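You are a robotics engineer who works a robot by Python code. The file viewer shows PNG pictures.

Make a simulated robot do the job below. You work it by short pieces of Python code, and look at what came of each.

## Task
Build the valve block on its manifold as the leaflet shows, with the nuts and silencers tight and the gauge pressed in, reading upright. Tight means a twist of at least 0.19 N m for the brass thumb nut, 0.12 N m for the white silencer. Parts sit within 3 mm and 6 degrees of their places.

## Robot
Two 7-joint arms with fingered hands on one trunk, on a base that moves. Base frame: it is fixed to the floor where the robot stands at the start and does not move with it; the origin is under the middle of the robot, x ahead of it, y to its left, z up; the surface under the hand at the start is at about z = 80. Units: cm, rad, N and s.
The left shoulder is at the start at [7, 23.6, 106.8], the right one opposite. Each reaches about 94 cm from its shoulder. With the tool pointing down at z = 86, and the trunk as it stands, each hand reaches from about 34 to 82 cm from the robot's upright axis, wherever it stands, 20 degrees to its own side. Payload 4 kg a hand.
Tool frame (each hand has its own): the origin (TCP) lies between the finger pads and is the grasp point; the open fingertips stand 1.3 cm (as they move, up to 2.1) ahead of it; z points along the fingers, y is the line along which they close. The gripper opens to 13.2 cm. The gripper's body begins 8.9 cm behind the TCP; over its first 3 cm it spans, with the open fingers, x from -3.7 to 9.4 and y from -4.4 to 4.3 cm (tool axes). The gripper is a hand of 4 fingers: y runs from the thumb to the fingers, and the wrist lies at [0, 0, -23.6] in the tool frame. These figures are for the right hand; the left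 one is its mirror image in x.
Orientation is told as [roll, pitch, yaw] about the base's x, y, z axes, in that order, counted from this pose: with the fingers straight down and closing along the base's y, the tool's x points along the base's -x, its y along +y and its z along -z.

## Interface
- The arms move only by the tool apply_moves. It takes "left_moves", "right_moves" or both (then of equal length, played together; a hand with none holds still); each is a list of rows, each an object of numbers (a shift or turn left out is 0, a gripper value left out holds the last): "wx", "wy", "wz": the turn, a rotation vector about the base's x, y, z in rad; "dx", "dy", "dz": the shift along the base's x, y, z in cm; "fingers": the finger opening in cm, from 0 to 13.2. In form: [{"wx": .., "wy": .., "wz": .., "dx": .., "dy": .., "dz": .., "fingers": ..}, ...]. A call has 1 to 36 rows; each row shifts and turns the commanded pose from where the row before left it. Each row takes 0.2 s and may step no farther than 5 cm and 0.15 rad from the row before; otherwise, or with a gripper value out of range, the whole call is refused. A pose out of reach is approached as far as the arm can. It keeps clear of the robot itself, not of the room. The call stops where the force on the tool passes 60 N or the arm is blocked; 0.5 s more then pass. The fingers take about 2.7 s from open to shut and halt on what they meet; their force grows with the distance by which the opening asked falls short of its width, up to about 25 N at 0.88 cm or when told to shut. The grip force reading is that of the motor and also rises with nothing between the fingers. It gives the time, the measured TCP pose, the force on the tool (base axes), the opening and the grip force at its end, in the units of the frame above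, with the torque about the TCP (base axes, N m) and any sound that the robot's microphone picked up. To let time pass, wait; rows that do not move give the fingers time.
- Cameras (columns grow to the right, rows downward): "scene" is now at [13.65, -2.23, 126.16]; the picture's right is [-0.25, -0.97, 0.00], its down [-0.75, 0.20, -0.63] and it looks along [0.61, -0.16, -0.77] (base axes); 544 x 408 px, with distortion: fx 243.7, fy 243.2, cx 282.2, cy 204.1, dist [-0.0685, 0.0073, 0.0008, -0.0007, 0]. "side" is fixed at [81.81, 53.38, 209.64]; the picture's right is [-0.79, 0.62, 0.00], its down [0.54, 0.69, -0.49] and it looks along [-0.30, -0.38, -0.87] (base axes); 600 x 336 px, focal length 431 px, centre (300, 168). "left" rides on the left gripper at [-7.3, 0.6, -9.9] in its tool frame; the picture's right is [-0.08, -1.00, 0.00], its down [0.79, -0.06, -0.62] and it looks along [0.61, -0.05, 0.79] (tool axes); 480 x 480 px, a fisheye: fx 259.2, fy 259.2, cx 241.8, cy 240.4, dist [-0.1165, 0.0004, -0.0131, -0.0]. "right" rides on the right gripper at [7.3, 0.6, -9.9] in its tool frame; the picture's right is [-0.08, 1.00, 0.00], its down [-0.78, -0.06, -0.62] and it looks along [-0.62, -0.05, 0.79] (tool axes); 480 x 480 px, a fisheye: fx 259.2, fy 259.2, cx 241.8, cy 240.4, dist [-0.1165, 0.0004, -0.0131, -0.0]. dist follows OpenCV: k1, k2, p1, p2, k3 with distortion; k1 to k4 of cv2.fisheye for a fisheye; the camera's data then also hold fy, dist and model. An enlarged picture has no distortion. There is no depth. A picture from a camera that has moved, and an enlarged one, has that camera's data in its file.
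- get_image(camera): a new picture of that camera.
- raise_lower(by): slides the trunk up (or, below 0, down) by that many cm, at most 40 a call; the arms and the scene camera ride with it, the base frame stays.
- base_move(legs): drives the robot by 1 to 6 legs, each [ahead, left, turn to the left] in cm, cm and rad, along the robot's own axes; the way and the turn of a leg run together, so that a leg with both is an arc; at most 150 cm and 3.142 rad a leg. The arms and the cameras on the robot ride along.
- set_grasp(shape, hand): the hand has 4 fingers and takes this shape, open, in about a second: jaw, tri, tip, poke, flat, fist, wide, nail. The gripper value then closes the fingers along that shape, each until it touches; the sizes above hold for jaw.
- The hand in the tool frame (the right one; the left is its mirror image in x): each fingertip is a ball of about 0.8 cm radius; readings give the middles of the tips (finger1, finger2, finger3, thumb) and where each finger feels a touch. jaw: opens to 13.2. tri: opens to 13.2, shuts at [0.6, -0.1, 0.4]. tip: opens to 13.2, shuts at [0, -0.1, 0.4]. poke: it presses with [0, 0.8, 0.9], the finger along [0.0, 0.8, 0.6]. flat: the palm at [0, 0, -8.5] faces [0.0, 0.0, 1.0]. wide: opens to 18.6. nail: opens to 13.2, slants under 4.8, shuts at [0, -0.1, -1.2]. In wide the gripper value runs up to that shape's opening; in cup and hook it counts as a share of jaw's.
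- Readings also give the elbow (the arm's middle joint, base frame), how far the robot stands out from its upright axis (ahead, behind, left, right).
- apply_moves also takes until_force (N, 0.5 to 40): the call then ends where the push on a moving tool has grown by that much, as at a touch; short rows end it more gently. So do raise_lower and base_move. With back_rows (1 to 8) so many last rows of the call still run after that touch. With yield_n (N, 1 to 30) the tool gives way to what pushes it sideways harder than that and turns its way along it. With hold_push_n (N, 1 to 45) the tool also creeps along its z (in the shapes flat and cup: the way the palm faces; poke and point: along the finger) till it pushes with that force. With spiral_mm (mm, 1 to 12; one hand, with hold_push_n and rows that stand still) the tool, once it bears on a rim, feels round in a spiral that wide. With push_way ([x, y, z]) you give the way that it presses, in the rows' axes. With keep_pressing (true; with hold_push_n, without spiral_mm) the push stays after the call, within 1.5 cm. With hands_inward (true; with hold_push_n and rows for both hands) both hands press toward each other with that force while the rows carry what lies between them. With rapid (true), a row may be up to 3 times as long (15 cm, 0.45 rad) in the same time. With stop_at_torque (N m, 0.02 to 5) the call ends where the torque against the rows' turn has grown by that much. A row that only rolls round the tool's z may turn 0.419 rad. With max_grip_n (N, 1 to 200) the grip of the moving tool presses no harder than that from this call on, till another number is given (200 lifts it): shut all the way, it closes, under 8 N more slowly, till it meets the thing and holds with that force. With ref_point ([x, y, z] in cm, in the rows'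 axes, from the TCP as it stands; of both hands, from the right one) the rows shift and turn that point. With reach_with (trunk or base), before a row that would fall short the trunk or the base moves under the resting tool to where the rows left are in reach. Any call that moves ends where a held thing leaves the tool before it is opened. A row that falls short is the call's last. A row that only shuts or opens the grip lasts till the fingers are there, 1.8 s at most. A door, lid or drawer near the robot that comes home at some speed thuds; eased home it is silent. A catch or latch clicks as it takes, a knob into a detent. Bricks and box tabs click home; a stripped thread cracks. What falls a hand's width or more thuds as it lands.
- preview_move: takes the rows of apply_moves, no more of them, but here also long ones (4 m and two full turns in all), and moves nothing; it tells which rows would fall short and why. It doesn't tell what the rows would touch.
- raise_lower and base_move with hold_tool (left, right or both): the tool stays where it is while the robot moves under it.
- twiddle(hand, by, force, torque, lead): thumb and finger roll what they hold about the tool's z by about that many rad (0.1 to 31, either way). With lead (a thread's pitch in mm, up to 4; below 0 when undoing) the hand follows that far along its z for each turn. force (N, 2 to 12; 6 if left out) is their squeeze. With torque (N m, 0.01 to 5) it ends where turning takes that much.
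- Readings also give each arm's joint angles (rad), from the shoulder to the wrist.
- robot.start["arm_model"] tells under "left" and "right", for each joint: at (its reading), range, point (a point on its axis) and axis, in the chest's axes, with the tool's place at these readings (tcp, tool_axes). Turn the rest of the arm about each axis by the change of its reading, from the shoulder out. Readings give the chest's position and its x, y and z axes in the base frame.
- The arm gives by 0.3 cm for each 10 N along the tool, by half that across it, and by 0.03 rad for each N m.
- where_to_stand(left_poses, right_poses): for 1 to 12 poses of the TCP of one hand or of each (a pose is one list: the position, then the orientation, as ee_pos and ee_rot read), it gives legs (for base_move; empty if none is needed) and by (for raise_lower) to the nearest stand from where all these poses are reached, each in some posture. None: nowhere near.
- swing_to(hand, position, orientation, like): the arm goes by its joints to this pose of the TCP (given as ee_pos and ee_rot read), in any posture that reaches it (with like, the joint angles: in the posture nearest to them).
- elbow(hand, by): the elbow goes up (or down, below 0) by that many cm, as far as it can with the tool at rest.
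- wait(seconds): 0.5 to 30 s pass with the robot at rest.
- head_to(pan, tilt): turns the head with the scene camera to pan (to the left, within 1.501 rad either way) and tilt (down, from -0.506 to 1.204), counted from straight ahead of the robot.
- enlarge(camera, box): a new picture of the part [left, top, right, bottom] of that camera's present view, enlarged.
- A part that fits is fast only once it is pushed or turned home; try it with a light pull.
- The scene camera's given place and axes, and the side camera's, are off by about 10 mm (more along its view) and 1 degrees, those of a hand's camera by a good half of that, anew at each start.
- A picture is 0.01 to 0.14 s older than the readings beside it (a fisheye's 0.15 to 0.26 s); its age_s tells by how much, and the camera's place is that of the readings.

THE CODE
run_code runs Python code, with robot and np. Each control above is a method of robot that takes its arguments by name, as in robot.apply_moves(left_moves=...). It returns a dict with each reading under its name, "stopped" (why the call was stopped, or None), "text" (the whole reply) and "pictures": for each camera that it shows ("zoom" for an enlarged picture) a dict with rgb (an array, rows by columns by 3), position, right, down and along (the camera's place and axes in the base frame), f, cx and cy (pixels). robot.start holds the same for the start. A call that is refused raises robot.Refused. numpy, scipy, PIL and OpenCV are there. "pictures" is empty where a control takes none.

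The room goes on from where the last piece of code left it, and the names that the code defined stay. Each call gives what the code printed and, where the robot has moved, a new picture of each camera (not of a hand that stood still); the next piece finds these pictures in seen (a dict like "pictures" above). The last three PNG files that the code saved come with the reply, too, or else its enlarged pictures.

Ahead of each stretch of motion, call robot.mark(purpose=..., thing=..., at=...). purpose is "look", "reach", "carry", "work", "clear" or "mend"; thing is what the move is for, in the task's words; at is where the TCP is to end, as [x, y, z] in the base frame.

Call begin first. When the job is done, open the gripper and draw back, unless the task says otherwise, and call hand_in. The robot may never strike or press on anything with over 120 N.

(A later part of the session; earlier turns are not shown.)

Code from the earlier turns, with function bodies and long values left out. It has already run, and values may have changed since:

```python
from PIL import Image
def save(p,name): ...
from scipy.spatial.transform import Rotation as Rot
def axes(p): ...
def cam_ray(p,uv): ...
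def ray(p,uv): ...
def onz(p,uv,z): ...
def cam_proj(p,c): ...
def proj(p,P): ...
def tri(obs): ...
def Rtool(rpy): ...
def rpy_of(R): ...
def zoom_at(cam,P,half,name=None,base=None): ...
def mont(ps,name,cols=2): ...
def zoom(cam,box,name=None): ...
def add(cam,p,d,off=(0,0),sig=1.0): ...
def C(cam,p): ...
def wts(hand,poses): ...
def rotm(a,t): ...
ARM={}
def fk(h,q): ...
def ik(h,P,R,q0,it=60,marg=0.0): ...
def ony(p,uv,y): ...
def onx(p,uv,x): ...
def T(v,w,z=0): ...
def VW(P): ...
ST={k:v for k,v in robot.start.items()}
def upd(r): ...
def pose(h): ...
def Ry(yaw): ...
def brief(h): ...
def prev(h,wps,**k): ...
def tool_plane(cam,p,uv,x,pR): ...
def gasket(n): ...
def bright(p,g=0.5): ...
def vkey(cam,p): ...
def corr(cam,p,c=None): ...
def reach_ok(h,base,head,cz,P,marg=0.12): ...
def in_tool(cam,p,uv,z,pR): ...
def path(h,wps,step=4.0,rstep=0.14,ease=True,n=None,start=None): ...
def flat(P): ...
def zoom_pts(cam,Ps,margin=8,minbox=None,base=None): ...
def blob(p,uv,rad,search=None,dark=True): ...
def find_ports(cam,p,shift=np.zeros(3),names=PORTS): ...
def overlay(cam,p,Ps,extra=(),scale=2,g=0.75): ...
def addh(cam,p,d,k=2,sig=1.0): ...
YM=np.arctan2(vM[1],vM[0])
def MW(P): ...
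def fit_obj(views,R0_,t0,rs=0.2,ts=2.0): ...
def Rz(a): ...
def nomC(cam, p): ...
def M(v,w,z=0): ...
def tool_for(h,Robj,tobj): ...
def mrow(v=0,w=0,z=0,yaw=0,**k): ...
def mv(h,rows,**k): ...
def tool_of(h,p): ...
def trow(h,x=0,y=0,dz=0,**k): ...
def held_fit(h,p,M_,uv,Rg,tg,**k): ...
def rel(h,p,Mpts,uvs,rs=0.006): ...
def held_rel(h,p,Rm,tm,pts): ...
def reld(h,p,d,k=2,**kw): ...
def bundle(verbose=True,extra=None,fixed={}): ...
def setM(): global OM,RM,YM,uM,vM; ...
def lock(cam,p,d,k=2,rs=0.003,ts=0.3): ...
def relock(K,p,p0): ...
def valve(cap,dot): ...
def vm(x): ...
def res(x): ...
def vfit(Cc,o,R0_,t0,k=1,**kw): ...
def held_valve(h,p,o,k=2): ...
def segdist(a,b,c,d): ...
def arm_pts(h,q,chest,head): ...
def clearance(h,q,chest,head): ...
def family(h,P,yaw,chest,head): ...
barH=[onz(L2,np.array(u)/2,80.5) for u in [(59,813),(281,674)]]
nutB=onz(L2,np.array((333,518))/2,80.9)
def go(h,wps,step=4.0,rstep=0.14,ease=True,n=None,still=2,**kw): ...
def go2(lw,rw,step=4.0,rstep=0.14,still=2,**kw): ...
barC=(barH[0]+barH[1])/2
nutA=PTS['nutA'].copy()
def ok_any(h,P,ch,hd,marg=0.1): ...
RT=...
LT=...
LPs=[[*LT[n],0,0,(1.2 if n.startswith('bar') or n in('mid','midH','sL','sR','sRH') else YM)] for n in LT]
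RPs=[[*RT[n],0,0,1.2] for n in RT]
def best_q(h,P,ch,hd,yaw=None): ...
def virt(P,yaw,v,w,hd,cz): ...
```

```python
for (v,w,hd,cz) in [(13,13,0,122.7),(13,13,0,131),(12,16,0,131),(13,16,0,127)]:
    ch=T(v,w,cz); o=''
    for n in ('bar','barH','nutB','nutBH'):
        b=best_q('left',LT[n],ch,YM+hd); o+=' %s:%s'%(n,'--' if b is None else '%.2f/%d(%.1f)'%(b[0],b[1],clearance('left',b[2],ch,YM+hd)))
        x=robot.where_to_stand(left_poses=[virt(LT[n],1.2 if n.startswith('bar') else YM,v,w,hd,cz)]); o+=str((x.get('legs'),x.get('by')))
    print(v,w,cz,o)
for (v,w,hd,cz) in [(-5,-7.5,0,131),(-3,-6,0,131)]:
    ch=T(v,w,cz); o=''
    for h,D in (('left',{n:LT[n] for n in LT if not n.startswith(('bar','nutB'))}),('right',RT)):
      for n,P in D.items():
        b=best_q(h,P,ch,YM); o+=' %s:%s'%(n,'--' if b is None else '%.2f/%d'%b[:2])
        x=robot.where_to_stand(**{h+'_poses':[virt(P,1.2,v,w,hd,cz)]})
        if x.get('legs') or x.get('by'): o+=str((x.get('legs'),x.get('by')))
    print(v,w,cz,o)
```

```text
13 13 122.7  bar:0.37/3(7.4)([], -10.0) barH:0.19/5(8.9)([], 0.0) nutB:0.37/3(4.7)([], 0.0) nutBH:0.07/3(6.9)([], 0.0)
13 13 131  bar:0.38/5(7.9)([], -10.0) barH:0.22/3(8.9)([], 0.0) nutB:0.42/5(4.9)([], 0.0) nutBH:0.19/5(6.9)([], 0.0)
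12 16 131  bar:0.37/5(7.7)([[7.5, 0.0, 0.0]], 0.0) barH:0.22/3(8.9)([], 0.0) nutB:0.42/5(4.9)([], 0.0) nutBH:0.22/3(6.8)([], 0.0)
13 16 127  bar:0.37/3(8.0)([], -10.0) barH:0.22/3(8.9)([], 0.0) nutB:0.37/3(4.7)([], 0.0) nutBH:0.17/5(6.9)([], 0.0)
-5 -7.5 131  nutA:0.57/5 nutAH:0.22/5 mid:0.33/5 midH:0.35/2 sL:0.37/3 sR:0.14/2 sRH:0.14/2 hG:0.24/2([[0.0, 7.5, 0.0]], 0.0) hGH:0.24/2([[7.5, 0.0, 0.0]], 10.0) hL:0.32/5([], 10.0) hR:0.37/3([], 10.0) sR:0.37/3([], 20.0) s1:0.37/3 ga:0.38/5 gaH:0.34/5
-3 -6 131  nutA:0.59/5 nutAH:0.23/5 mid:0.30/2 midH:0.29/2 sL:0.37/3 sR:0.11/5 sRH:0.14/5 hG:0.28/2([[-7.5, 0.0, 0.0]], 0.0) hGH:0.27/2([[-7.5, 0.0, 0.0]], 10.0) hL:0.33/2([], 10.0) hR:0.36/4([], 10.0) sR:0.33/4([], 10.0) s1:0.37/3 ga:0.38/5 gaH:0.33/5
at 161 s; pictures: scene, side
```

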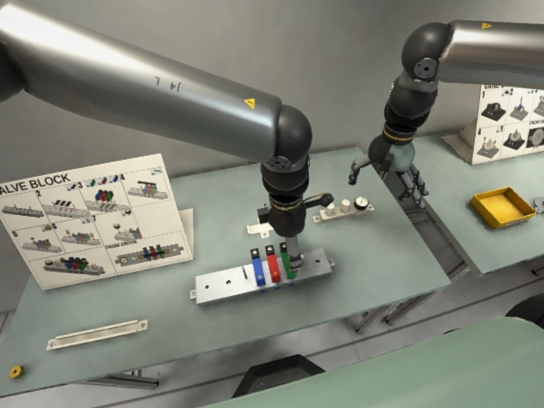

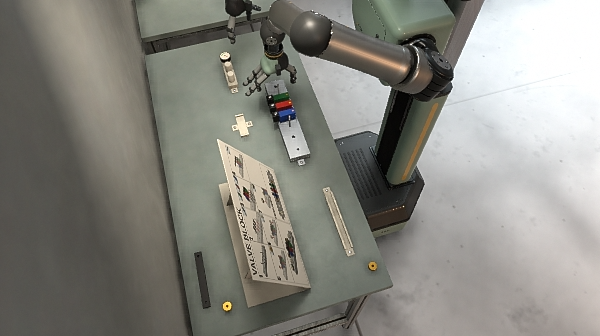

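```python
barD=barH[1]-barH[0]; barD/=np.linalg.norm(barD); ybar=np.arctan2(barD[1],barD[0]); print(ybar)
robot.mark(purpose='reach',thing='clamp bar',at=[*barC[:2],81.3])
bv,bw,_=VW(np.array([*ST['robot x, y, heading'][:2],0]))
turn=ybar-ST['left_ee_rot'][2]
lw=[(T(38,-8,104),np.array([0,0,turn*0.35]),3.4),(T(43,5,111),np.array([0,0,turn*0.4]),None),(T(bv+54.5,bw+23,112),np.array([0,0,turn*0.25]),None)]
pv=robot.preview_move(left_moves=path('left',lw))['text']; print(pv); assert 'every row is in reach' in pv
r=upd(robot.set_grasp(shape='tip',hand='left'))
r=go('left',lw,still=0)
r=upd(robot.base_move(legs=[[13-bv,14-bw,0]])); brief('left'); print(ST['robot x, y, heading'],VW(pose('left')[0]),ST['left_joint angles'],ST['left_fingertips'])
g1=zoom_pts('left',barH+[nutB],margin=15); Image.fromarray(overlay('left',g1,barH+[nutB],g=0.6)).save('z1.png')
g2=zoom('left',[130,160,350,380],'z2.png')
```

```text
1.1745210515696263
every row is in reach
left fingertips at the last pose, as now bent (base frame): [[42.8, 1.6, 113.1], [45.7, -2.1, 111.5], [41.0, -2.7, 113.3], [56.9, -6.8, 111.6]]
left pos [51.18, -4.53, 112.03] rot [0.013, -0.01, 1.174] F [-0.2, 1.2, -0.4] T [-0.01, -0.01, 0.0] open 3.36 grip 0.1 | stopped: None
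left pos [76.51, 9.76, 112.0] rot [0.014, -0.01, 1.174] F [-0.6, 0.2, 0.0] T [0.01, 0.0, -0.02] open 3.36 grip 0.1 | stopped: None
[17.36, 7.95, -0.371] [ 67.669  37.013 112.   ] [2.435, 0.515, -2.26, 1.66, -1.349, 0.707, -0.637] [[-2.33, 10.27, -1.19], [-0.03, 2.31, 0.47], [2.3, 10.28, -1.24], [0.05, -2.65, 0.26]]
at 170 s; pictures: scene, right, left, side, z1.png, z2.png
```

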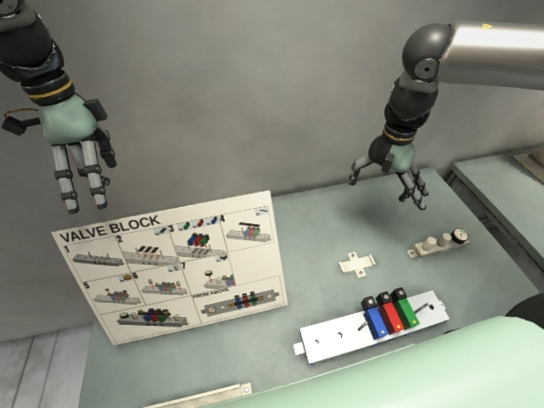

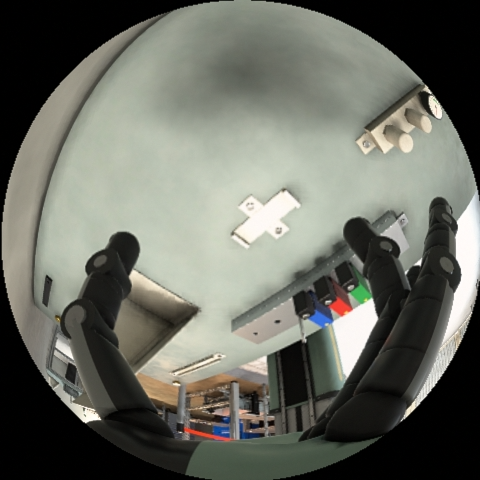

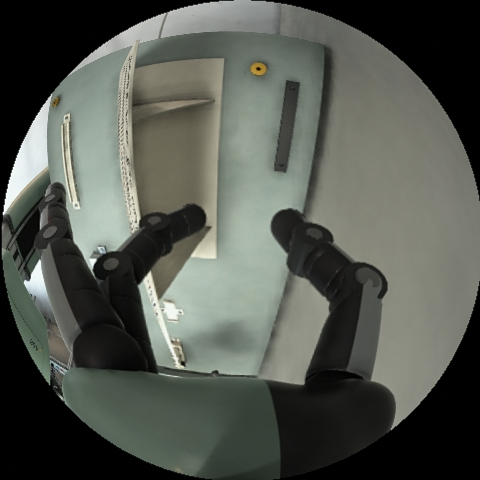

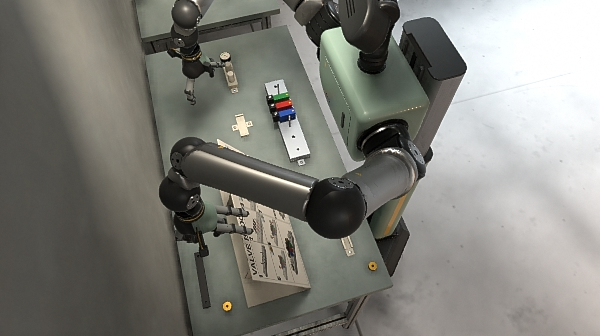

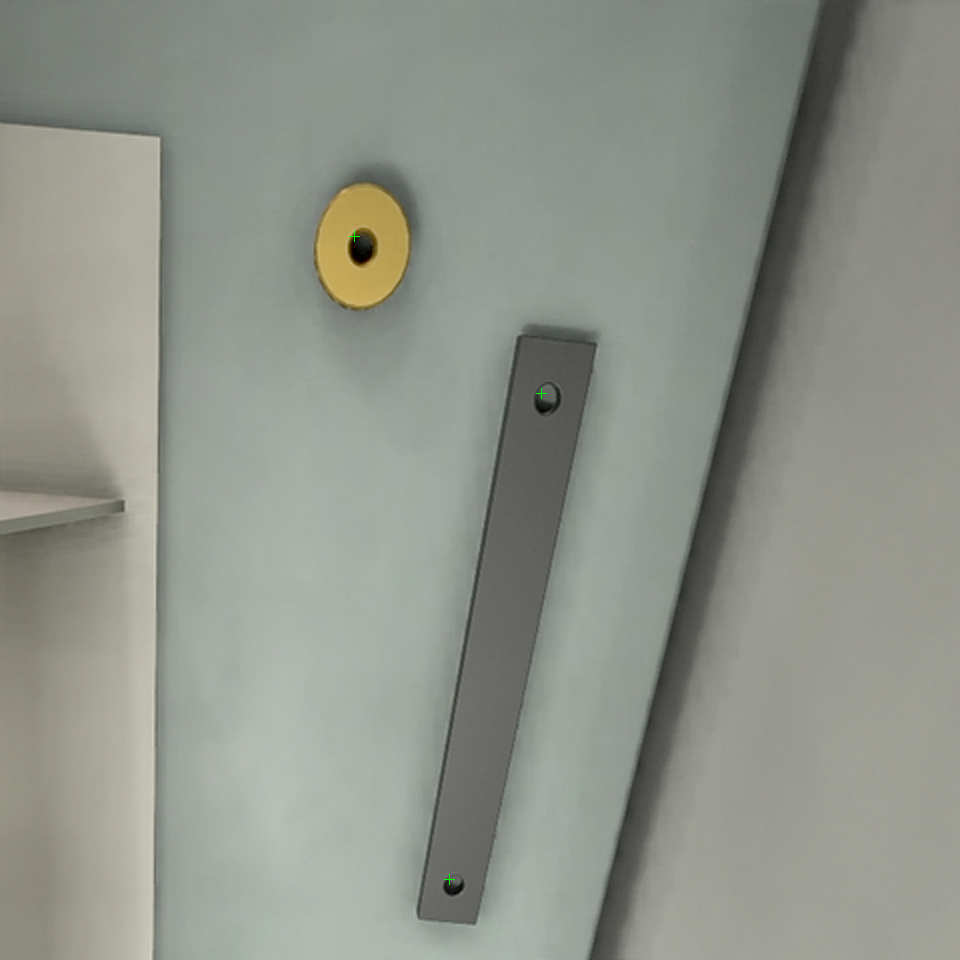

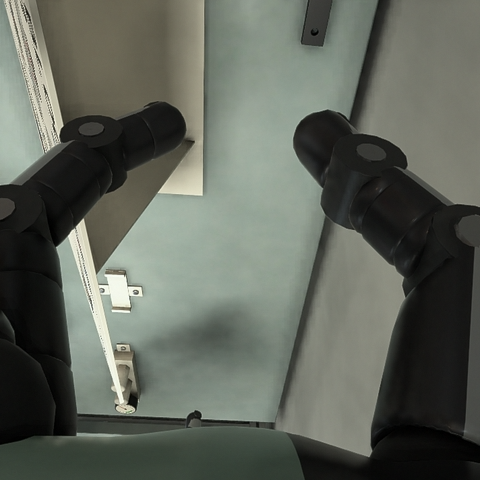

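```python
Lc=nomC('left',g1)
o=[onz(Lc,np.array(u)/2,80.45) for u in [(453,885),(547,398),(418,917),(476,924),(597,343),(519,335)]]
print([VW(x) for x in o],np.linalg.norm(o[0]-o[1]),np.linalg.norm(o[2]-o[3]),np.linalg.norm(o[3]-o[4]))
print('edge',[VW(onz(Lc,np.array(u)/2,79.85)) for u in [(822,0),(588,958)]],'base',[VW(onz(Lc,np.array(u)/2,80.15)) for u in [(160,137),(154,958)]],'rib',VW(onz(Lc,np.array((124,506))/2,80.2)))
nb=onz(Lc,np.array((362.5,246))/2,81.1); print('nut',VW(nb),np.linalg.norm(onz(Lc,np.array((315,246))/2,81.1)-onz(Lc,np.array((410,246))/2,81.1)))
pR=tool_of('left',seen['left'])
for n,uv,x in [('t pip',(371,281),-1.2),('t pip outer',(387.5,284),-1.0),('t pip outer0',(381,305),0),('t dip',(317,233),-1.1),('t in',(270,222),0),('f in',(206,215),0)]:
    print(n,tool_plane('left',seen['left'],np.array(uv,float),x,pR))
barH=[o[0],o[1]]; barC=(o[0]+o[1])/2; barD=(o[1]-o[0])/np.linalg.norm(o[1]-o[0]); ybar=np.arctan2(barD[1],barD[0]); print(VW(barC),ybar)
nutB=nb
```

```text
[array([74.83 , 29.528, 80.45 ]), array([75.197, 44.054, 80.45 ]), array([73.729, 28.233, 80.45 ]), array([75.929, 28.12 , 80.45 ]), array([76.349, 45.408, 80.45 ]), array([74.095, 45.438, 80.45 ])] 14.531391277435727 2.2032592657877346 17.293248549137274
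edge [array([80.524, 52.609, 79.85 ]), array([80.59 , 26.852, 79.85 ])] base [array([63.8  , 48.927, 80.15 ]), array([63.888, 25.772, 80.15 ])] rib [62.809 40.505 80.2  ]
nut [69.392 47.022 81.1  ] 2.573326513038441
t pip [-1.2   -5.145 -4.555]
t pip outer [-1.    -6.192 -4.554]
t pip outer0 [-0.    -6.259 -4.881]
t dip [-1.1   -3.486 -1.446]
t in [ 0.    -1.671  0.829]
f in [0.    1.748 1.059]
[75.013 36.791 80.45 ] 1.171859646289533
at 170 s; pictures: none, as the robot has not moved
```

```python
R=Ry(ybar); cvw=VW(barC)
wps=[(T(73.4,cvw[1],110.5),R,None),(T(73.8,cvw[1],92),None,None),(T(74.5,cvw[1],85),None,None)]
pv=robot.preview_move(left_moves=path('left',wps+[(T(74.8,cvw[1],81),None,None)]))['text']; print(pv); assert 'every row is in reach' in pv
r=go('left',wps,step=3.5); print(ST['left_joint angles'],clearance('left',np.array(ST['left_joint angles']),np.array(ST['chest position']),ST['robot x, y, heading'][2]))
g1=zoom('left',[170,40,310,300]); Image.fromarray(overlay('left',g1,barH,g=0.6)).save('z1.png')
g2=zoom('side',[160,200,280,320],'z2.png')
```

```text
every row is in reach
left fingertips at the last pose, as now bent (base frame): [[74.5, 13.0, 82.2], [80.8, 7.8, 80.5], [72.6, 8.7, 82.2], [85.4, 5.9, 80.6]]
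left pos [82.79, 7.08, 84.99] rot [0.002, -0.002, 1.174] F [0.0, -0.4, 0.1] T [-0.01, 0.02, 0.02] open 3.36 grip 0.0 | stopped: None
[1.787, 0.492, -2.173, 1.391, -1.108, 0.272, -0.688] 10.083459251368733
at 173 s; pictures: scene, left, side, z1.png, z2.png
```

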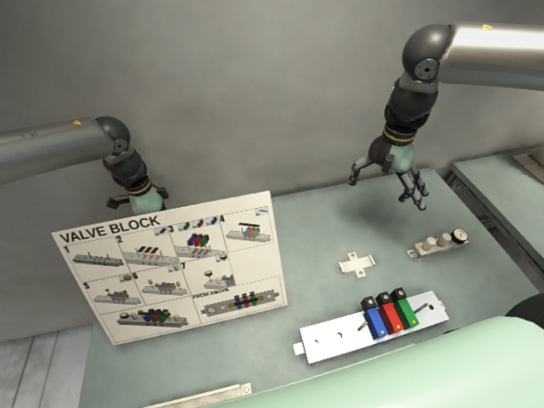

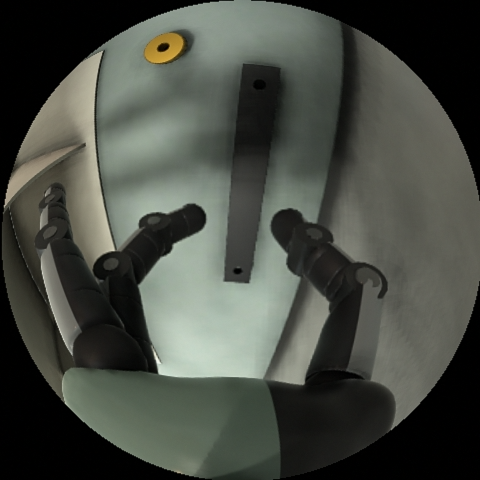

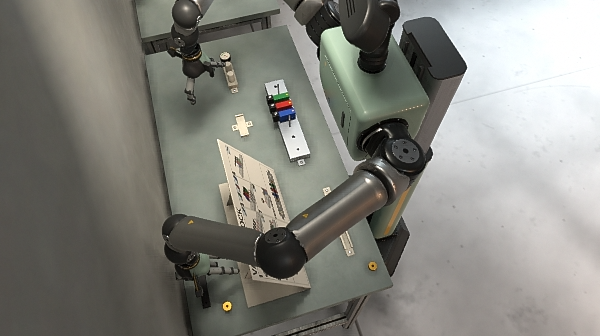

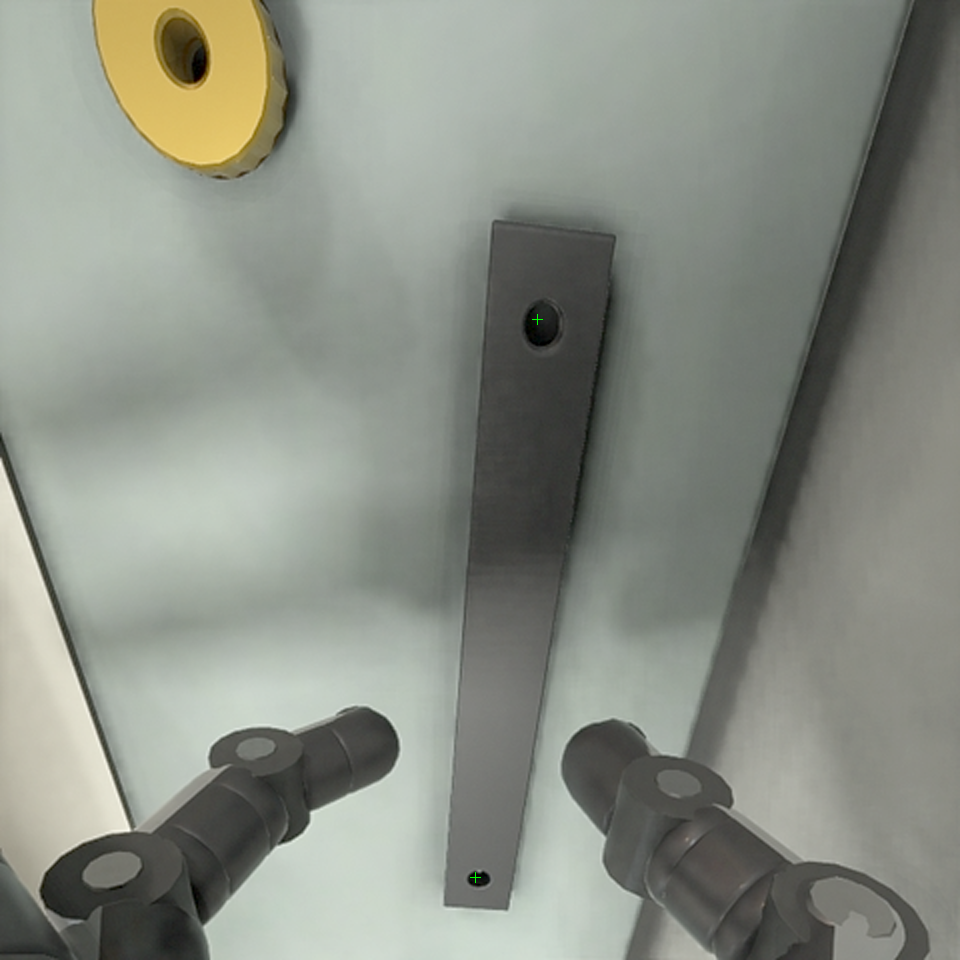

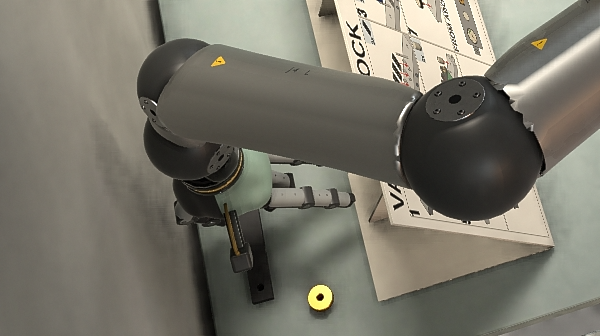

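```python
# bar frame: x along the bar toward the left (camera side), y = -v side (toward the fingers), top face at z=0
BM=dict(hn=(7.2,0,0),hf=(-7.2,0,0),nf=(8.6,1.1,0),nt=(8.6,-1.1,0),ff=(-8.6,1.1,0),ft=(-8.6,-1.1,0))
ob=dict(hn=(542,326),hf=(479,879),nf=(493,221),nt=(616,236),ff=(444,907),ft=(509,910))
def bfit(Cc,o,R0_,t0,k=2,**kw): return fit_obj([(Cc,[BM[n] for n in o],np.array(list(o.values()))/k)],R0_,t0,**kw)
R,t,e=bfit(nomC('left',g1),ob,Rz(ybar),barC,rs=0.01); pp,RR=tool_of('left',g1)
c=RR.T@(t-pp); dy=Rot.from_matrix(R).as_euler('xyz')[2]-rpy_of(RR)[2]; print(e,VW(t),Rot.from_matrix(R).as_euler('xyz'),c,dy)
print('edge',[VW(onz(nomC('left',g1),np.array(u)/2,79.9)) for u in [(913,0),(735,580)]])
dz=-(ST['left_ee_pos'][2]-81.55)
r=mv('left',[trow('left',c[0],c[1]+0.22,dz*0.35,wz=float(dy)),dict(dz=dz*0.45),dict(dz=dz*0.2),{},{}],until_force=5)
g1=zoom('left',[170,150,320,300]); Image.fromarray(overlay('left',g1,[],g=0.6)).save('z1.png'); print(ST.get('left_touch'))
```

```text
0.32763316964917494 [75.129 36.746 80.465] [0.001 0.003 1.172] [ 0.099 -0.566  4.501] -0.0018413929013889607
edge [array([80.628, 48.416, 79.9  ]), array([80.538, 39.335, 79.9  ])]
left pos [83.05, 6.81, 81.72] rot [0.002, -0.002, 1.174] F [0.2, 0.1, -0.7] T [0.01, 0.0, 0.01] open 3.36 grip 0.1 | stopped: None
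[None, [-0.02, 3.91, 0.55], None, [0.05, -4.28, 0.35]]
at 175 s; pictures: scene, left, side, z1.png
```

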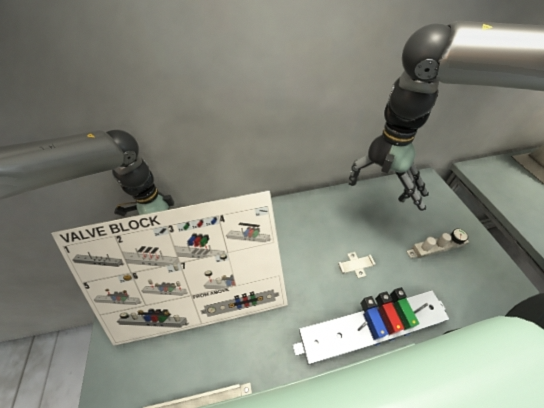

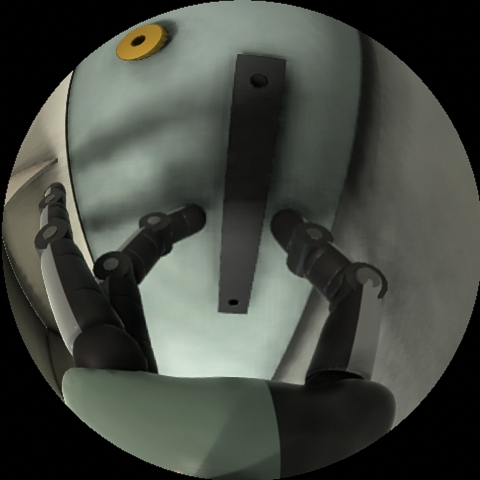

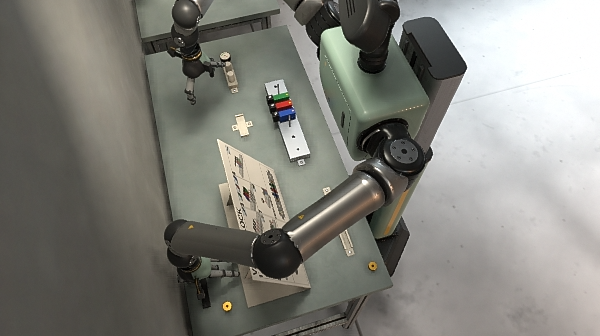

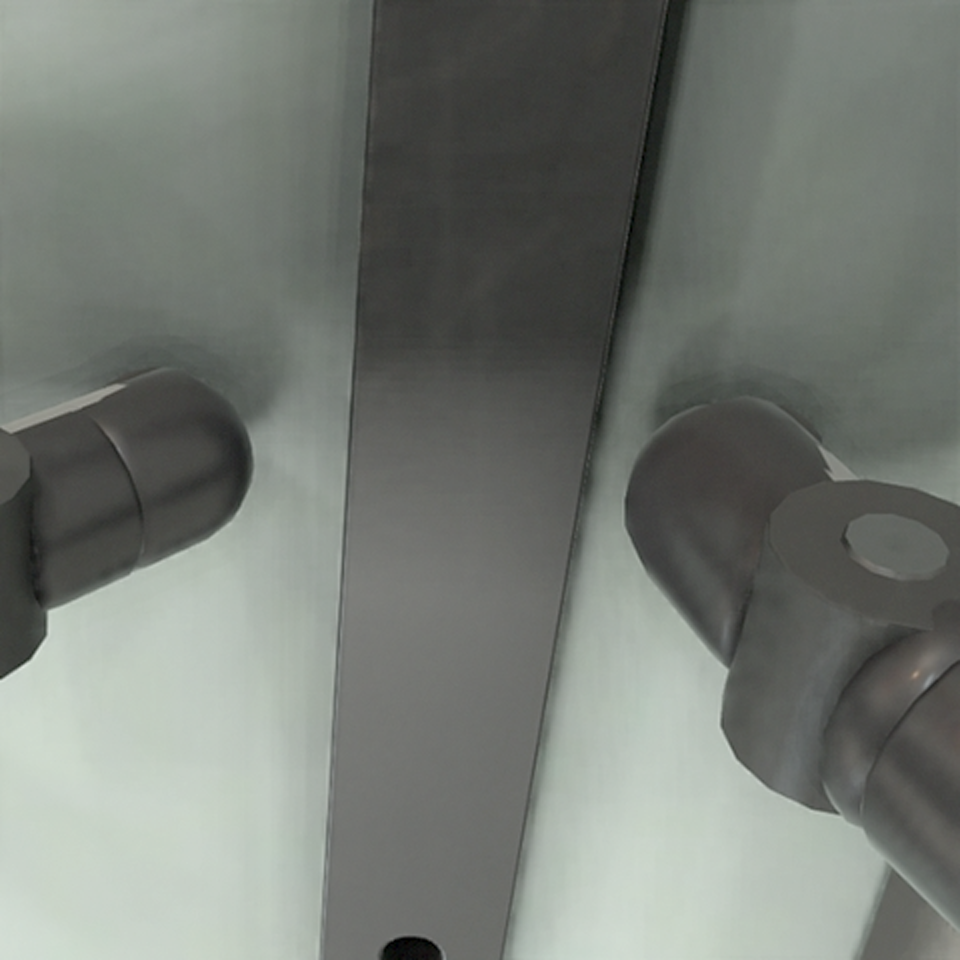

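```python
def upd(r):
    for k in list(ST):
        if k.endswith(('_touch','mean force')): ST.pop(k)
    for k,v in r.items():
        if k!='pictures': ST[k]=v
    return r
r=mv('left',[dict(dz=-0.2),dict(dz=-0.1)]+[{}]*6,hold_push_n=3); print(ST.get('left_mean force'),ST.get('left_touch'))
r=mv('left',[dict(fingers=0),{},{}],hold_push_n=2,max_grip_n=14); print(ST.get('left_touch'),ST['left_fingertips'])
if 1.2<ST['left_opening']<2.6:
    robot.mark(purpose='carry',thing='clamp bar',at=list(M(0,0,5.5)))
    r=mv('left',[dict(dz=0.5),mrow(-0.1,0,0.8),mrow(-0.2,0,0.8),mrow(-0.2,0,0.8),mrow(-0.1,0,0.8),{},{},{}]); print(ST.get('left_mean force'),ST.get('left_touch'),ST['left_fingertips'])
g1=zoom('left',[170,40,310,330]); Image.fromarray(overlay('left',g1,[],g=0.6)).save('z1.png')
```

```text
left pos [82.97, 6.87, 81.44] rot [-0.002, -0.004, 1.176] F [1.0, 0.4, 3.7] T [-0.01, -0.04, 0.01] open 3.33 grip 0.0 | stopped: None
[0.19, 0.51, 3.5] [None, [0.08, 2.42, 1.51], None, [0.13, -2.95, 1.52]]
left pos [83.04, 6.69, 81.52] rot [-0.003, 0.0, 1.177] F [1.1, -0.3, 2.4] T [-0.04, -0.02, 0.0] open 1.52 grip 13.7 | stopped: None
[None, [0.06, 0.95, 0.75], None, [0.04, -1.49, 0.99]] [[-2.33, 10.27, -1.19], [-0.01, 1.59, 0.49], [2.39, 10.14, -1.21], [-0.12, -1.89, 0.38]]
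left pos [82.63, 7.06, 85.08] rot [0.002, -0.001, 1.173] F [0.4, 0.5, -0.1] T [-0.03, 0.01, -0.04] open 1.21 grip 13.6 | stopped: None
[-0.15, -0.21, -1.09] [None, [-0.14, 0.62, 1.11], None, [-0.09, -1.55, 1.23]] [[-2.3, 7.84, 0.4], [-0.01, 0.81, 0.4], [2.27, 7.85, 0.33], [0.1, -1.41, 0.18]]
at 180 s; pictures: scene, left, side, z1.png
```

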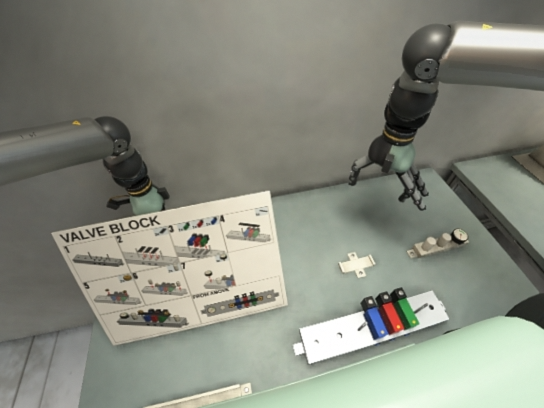

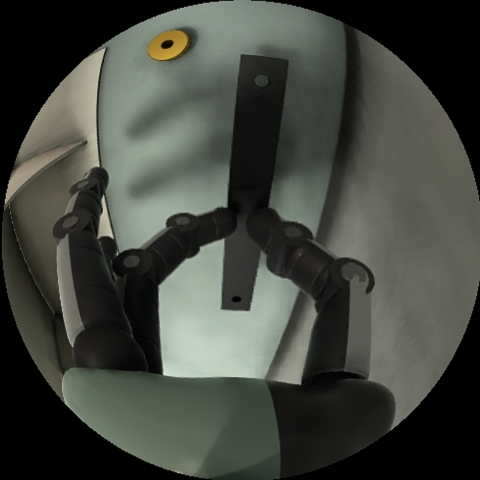

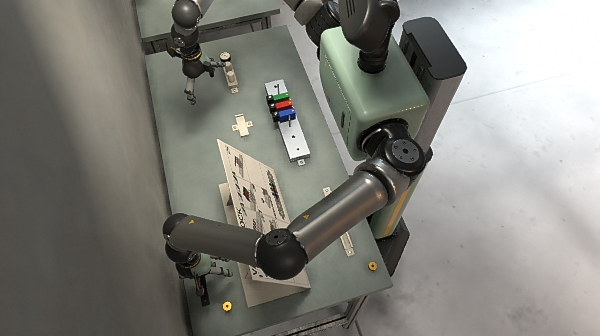

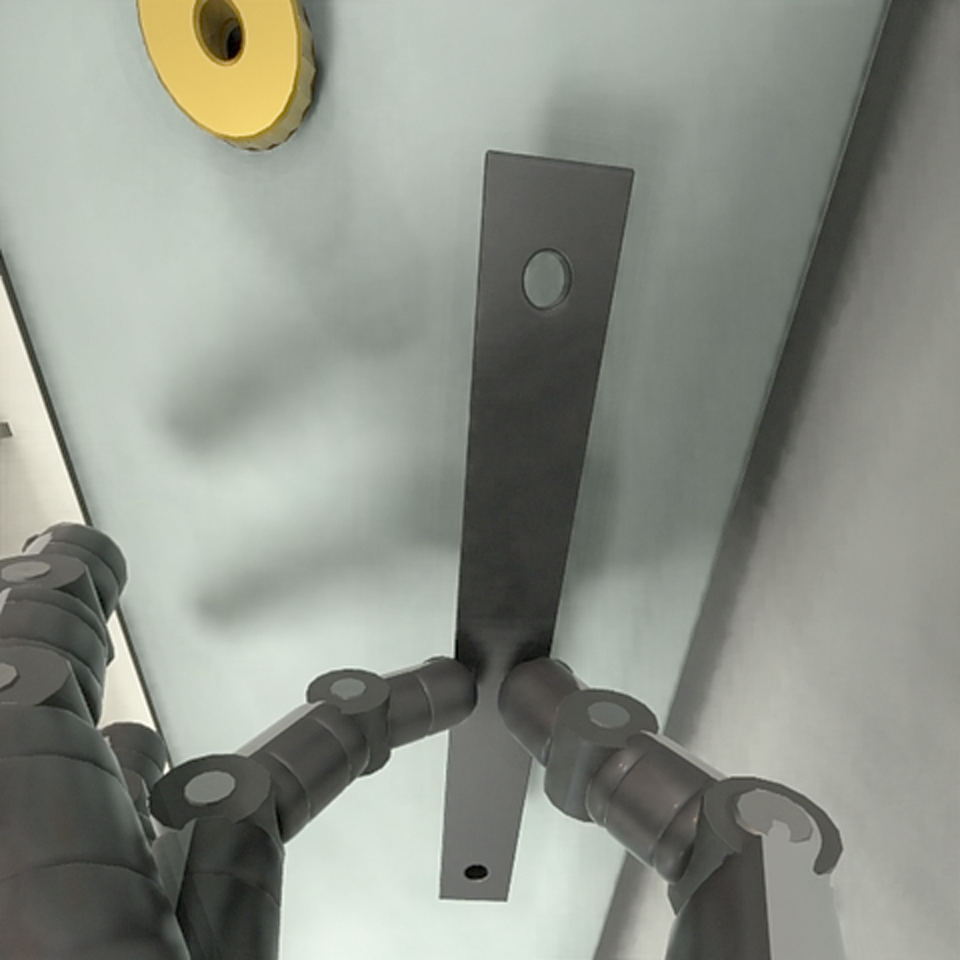

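```python
g2=zoom('left',[200,180,290,265]); Image.fromarray(bright(g2,0.45)).resize((960,960),Image.BICUBIC).save('z1.png')
ob=dict(hn=(547,280),hf=(476,872),nf=(487,151),nt=(635,170),ff=(439,898),ft=(508,901))
R,t,e=bfit(nomC('left',g1),ob,Rz(ybar),pose('left')[0]-[0,0,1.2]); pp,RR=tool_of('left',g1)
print(e,RR.T@(t-pp),Rot.from_matrix(R).as_euler('xyz'))
```

```text
0.21780602407693042 [-0.213 -0.469  1.334] [0.017 0.01  1.174]
at 180 s; pictures: z1.png
```

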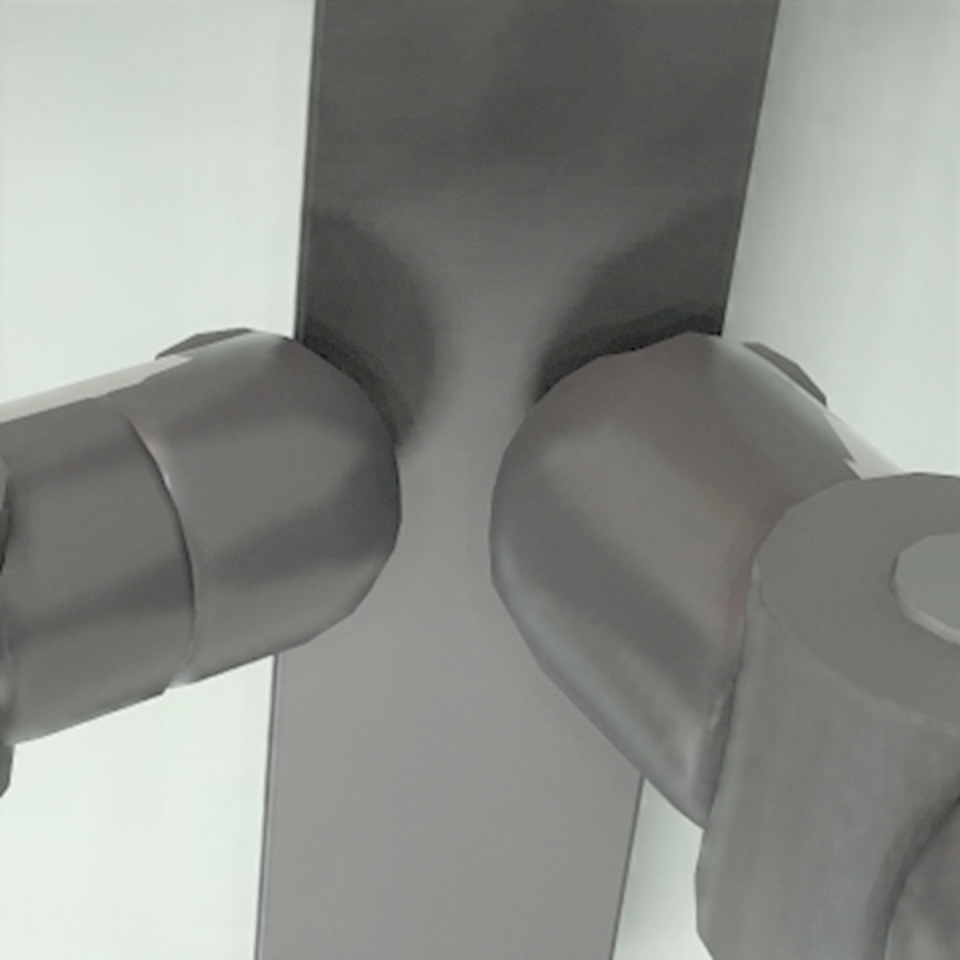

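```python
from PIL import Image
for c in ['scene','side','left']:
    p=robot.get_image(camera=c)['pictures'][c]
    Image.fromarray(p['rgb']).resize((p['rgb'].shape[1]*2,p['rgb'].shape[0]*2),Image.LANCZOS).save(f'now_{c}.png')
    globals()['now_'+c]=p
```

```text
at 180 s; pictures: now_scene.png, now_side.png, now_left.png
```

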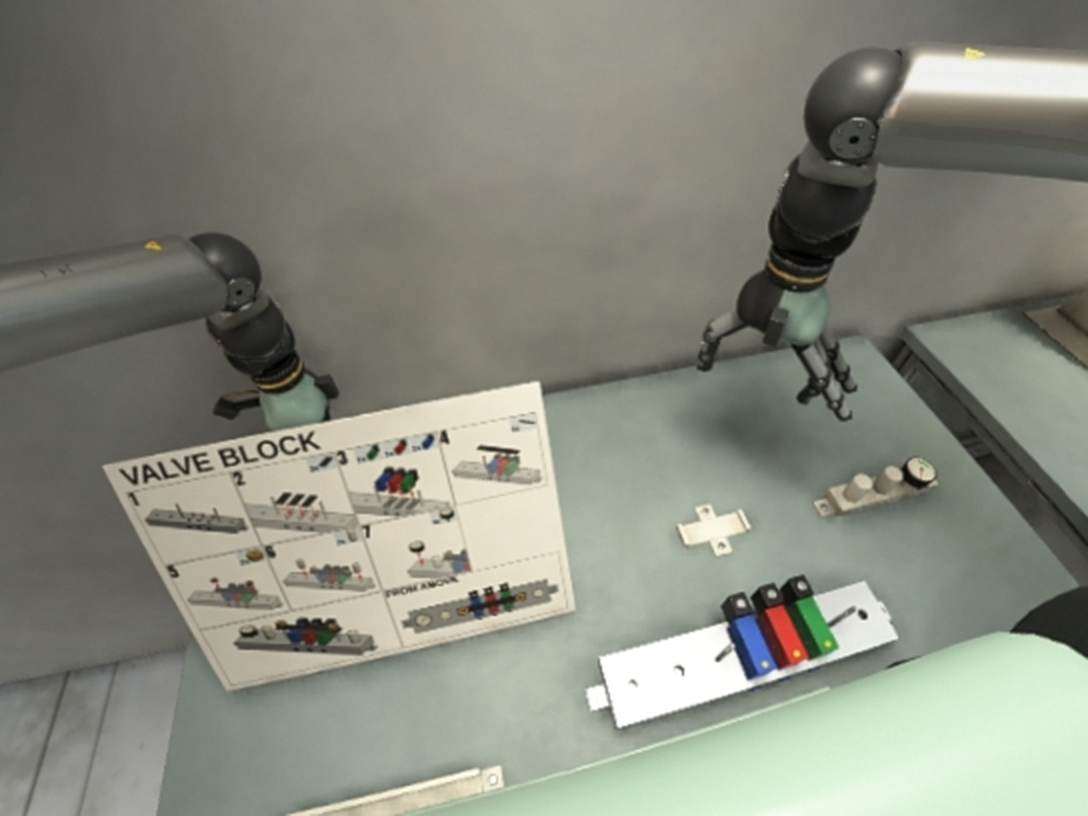

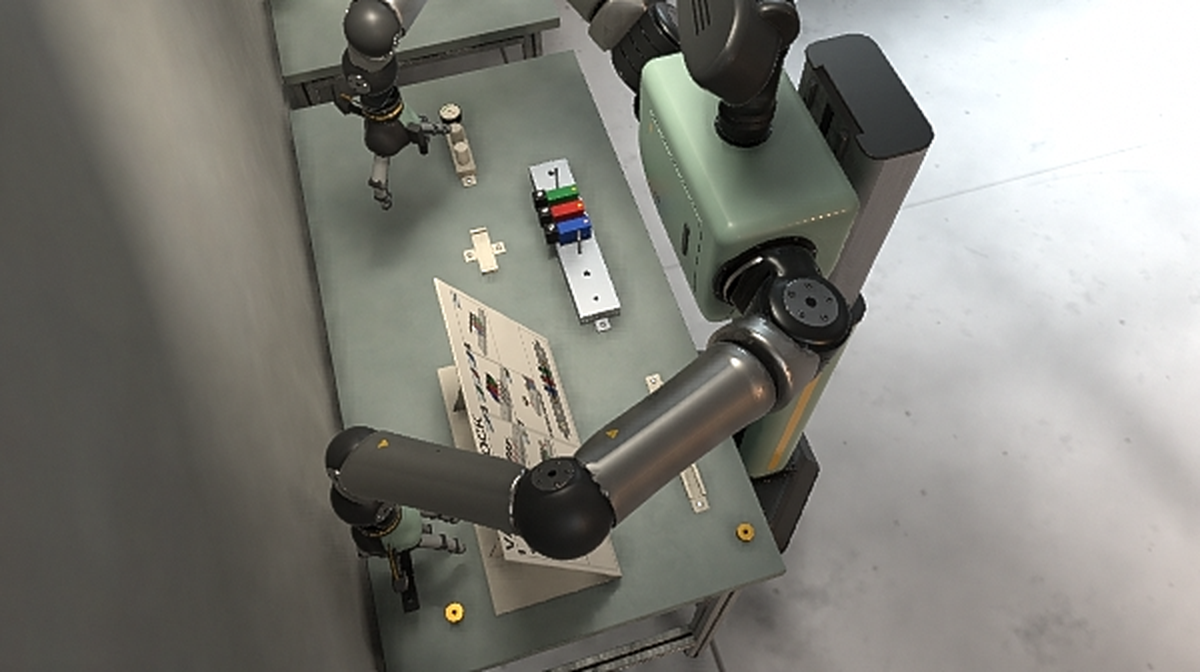

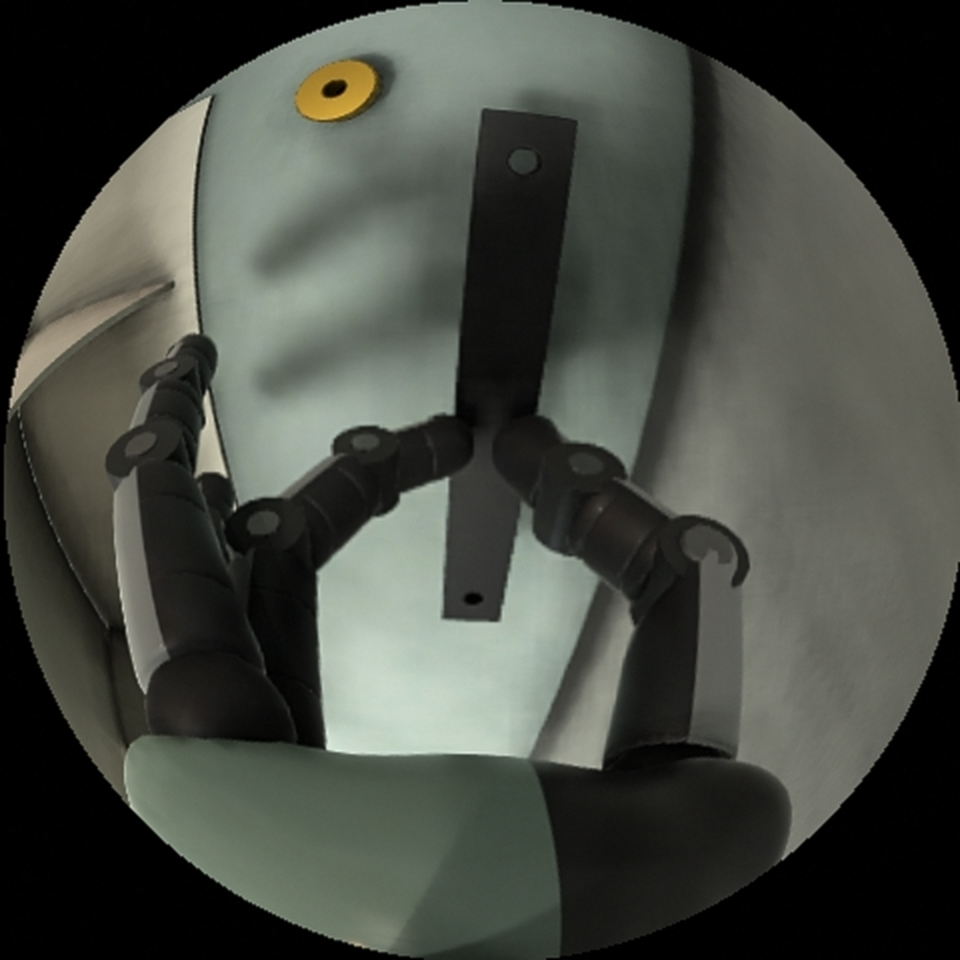

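```python
p,R=pose('left'); print(VW(p))
tgt=T(72.15,33.8,82.3)
robot.mark(purpose='mend',thing='clamp bar',at=[float(x) for x in T(72.15,33.8,81.8)])
r=go('left',[(tgt,None,None)],step=1.2,still=0)
r=mv('left',[dict(dz=-0.15)]*5,until_force=2.5)
print(ST['left_fingertips'],ST.get('left_touch'))
```

```text
[74.352 36.733 85.08 ]
left pos [79.34, 5.21, 82.15] rot [0.002, -0.001, 1.173] F [0.4, -0.1, 0.1] T [-0.02, 0.0, 0.03] open 1.21 grip 13.8 | stopped: None
left pos [79.33, 5.16, 81.96] rot [0.002, -0.001, 1.173] F [0.9, 0.2, -0.3] T [-0.01, -0.01, -0.02] open 1.22 grip 13.6 | stopped: stopped in row 4 (left hand): the force on the tool changed by as much as was asked; the commanded pose now lies on the row's line, as far along as the tool got
[[-2.3, 7.84, 0.4], [-0.01, 0.81, 0.4], [2.32, 7.87, 0.42], [0.1, -1.41, 0.18]] [None, [-0.07, 0.63, 1.12], None, [-0.07, -1.49, 1.31]]
at 183 s; pictures: scene, left, side
```

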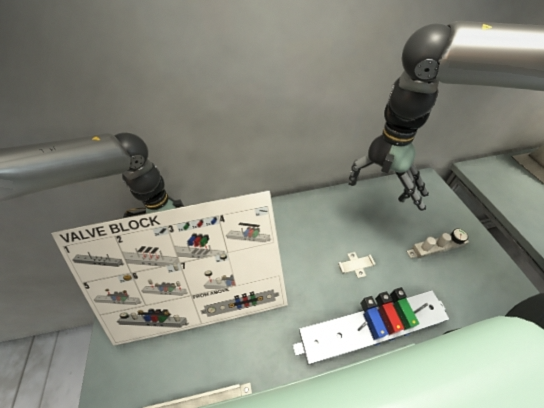

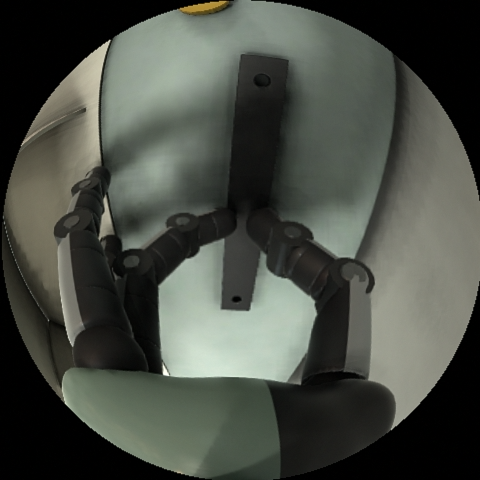

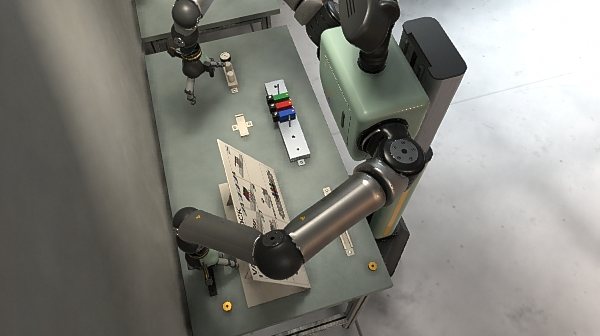

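```python
r=upd(robot.set_grasp(shape='nail',hand='left')); brief('left'); print(ST['left_fingertips'],ST.get('left_touch'))
r=mv('left',[dict(fingers=3.4),{},{}]); print(ST['left_fingertips'],ST.get('left_touch'))
pb=robot.get_image(camera='left')['pictures']['left']
Image.fromarray(overlay('left',pb,[],g=0.6)).save('a.png')
```

```text
left pos [79.35, 5.13, 81.92] rot [0.002, -0.001, 1.173] F [0.0, -0.4, 0.4] T [0.01, 0.0, 0.02] open 13.17 grip 0.0 | stopped: None
[[-2.33, 10.15, -1.24], [0.02, 7.02, 0.72], [2.31, 9.96, -1.03], [0.04, -6.93, 0.55]] None
left pos [79.3, 5.14, 81.96] rot [0.002, -0.001, 1.173] F [0.1, -0.6, -0.7] T [-0.01, 0.02, 0.0] open 3.47 grip 0.0 | stopped: None
[[-2.28, 10.28, -1.36], [-0.04, 2.51, -1.14], [2.33, 9.91, -0.91], [-0.02, -2.7, -1.17]] None
at 187 s; pictures: scene, left, side, a.png
```

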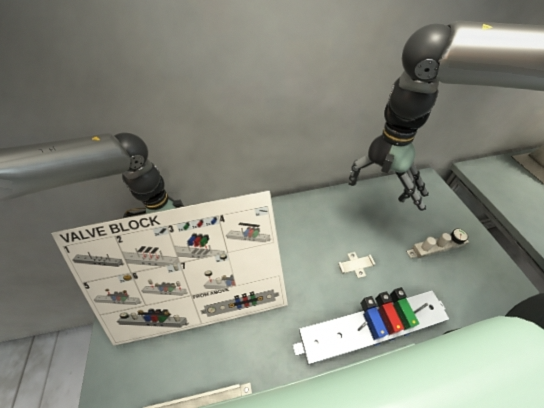

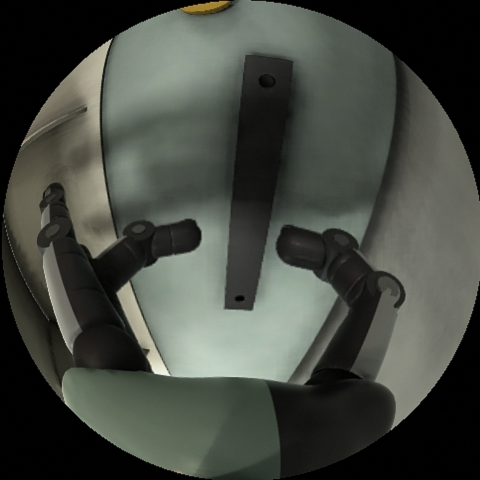

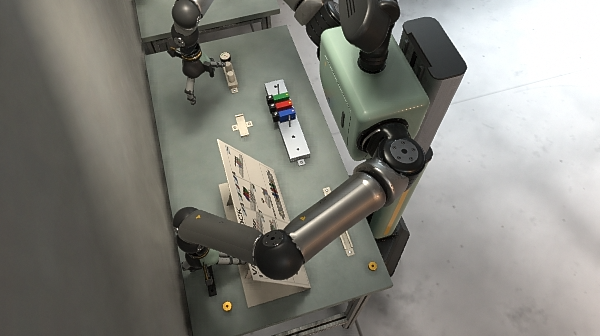

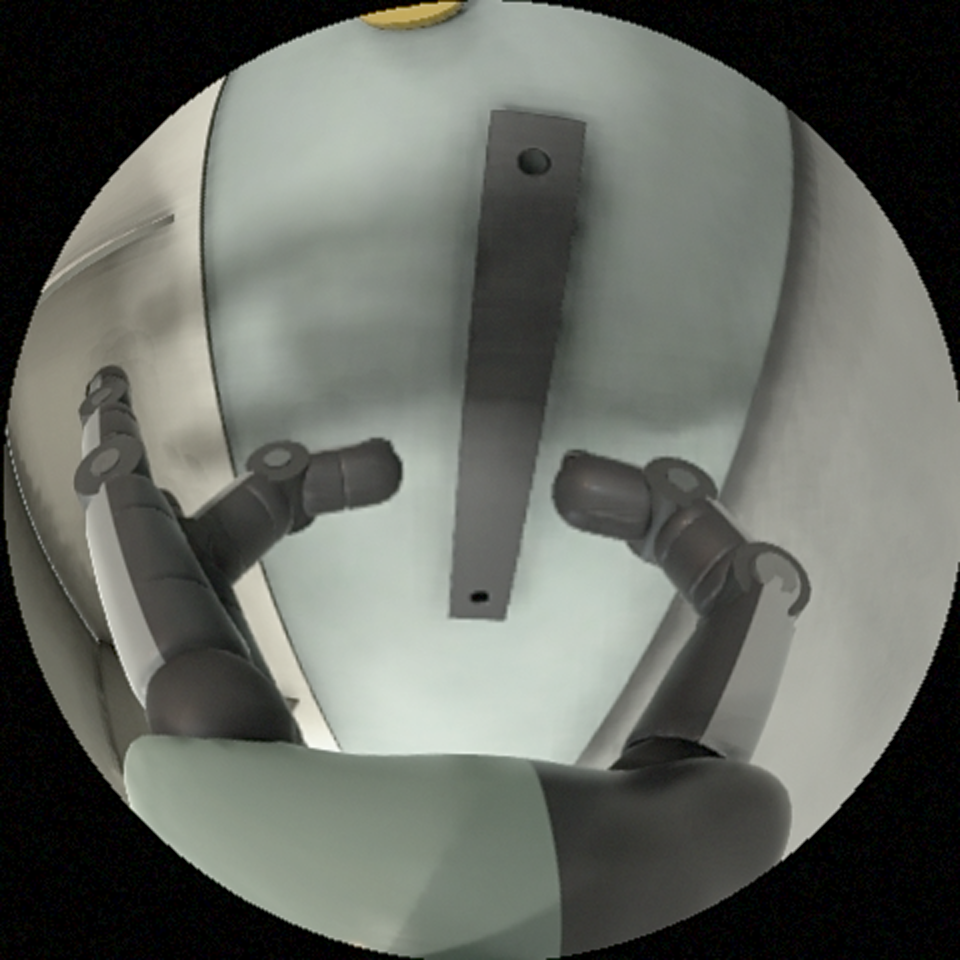

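```python
o={'hn':(534,161),'hf':(479,596),'nf':(491,110),'nt':(586,121),'ff':(450,617),'ft':(506,620)}
pT,RT=pose('left')
Rb0=Rot.from_euler('z',1.173).as_matrix()
Rb,tb,e=bfit(C('left',pb),o,Rb0,pT+np.array([0,0,-1.5]))
print(e,tb,VW(tb),Rot.from_matrix(Rb).as_euler('xyz'))
pt,Rt=tool_of('left',pb)
print('in tool',Rt.T@(tb-pt), pt, pT)
for n in o: print(n, VW(onz(C('left',pb),np.array(o[n])/2,80.45)))
```

```text
0.3788091329265071 [80.002  5.077 80.571] [72.629 33.928 80.571] [-0.008  0.005  1.176]
in tool [-0.231 -0.669  1.407] [79.296  5.12  81.979] [79.3   5.14 81.96]
hn [72.793 41.148 80.45 ]
hf [72.435 26.527 80.45 ]
nf [71.708 42.52  80.45 ]
nt [73.934 42.529 80.45 ]
ff [71.399 25.149 80.45 ]
ft [73.567 25.105 80.45 ]
at 187 s; pictures: none, as the robot has not moved
```

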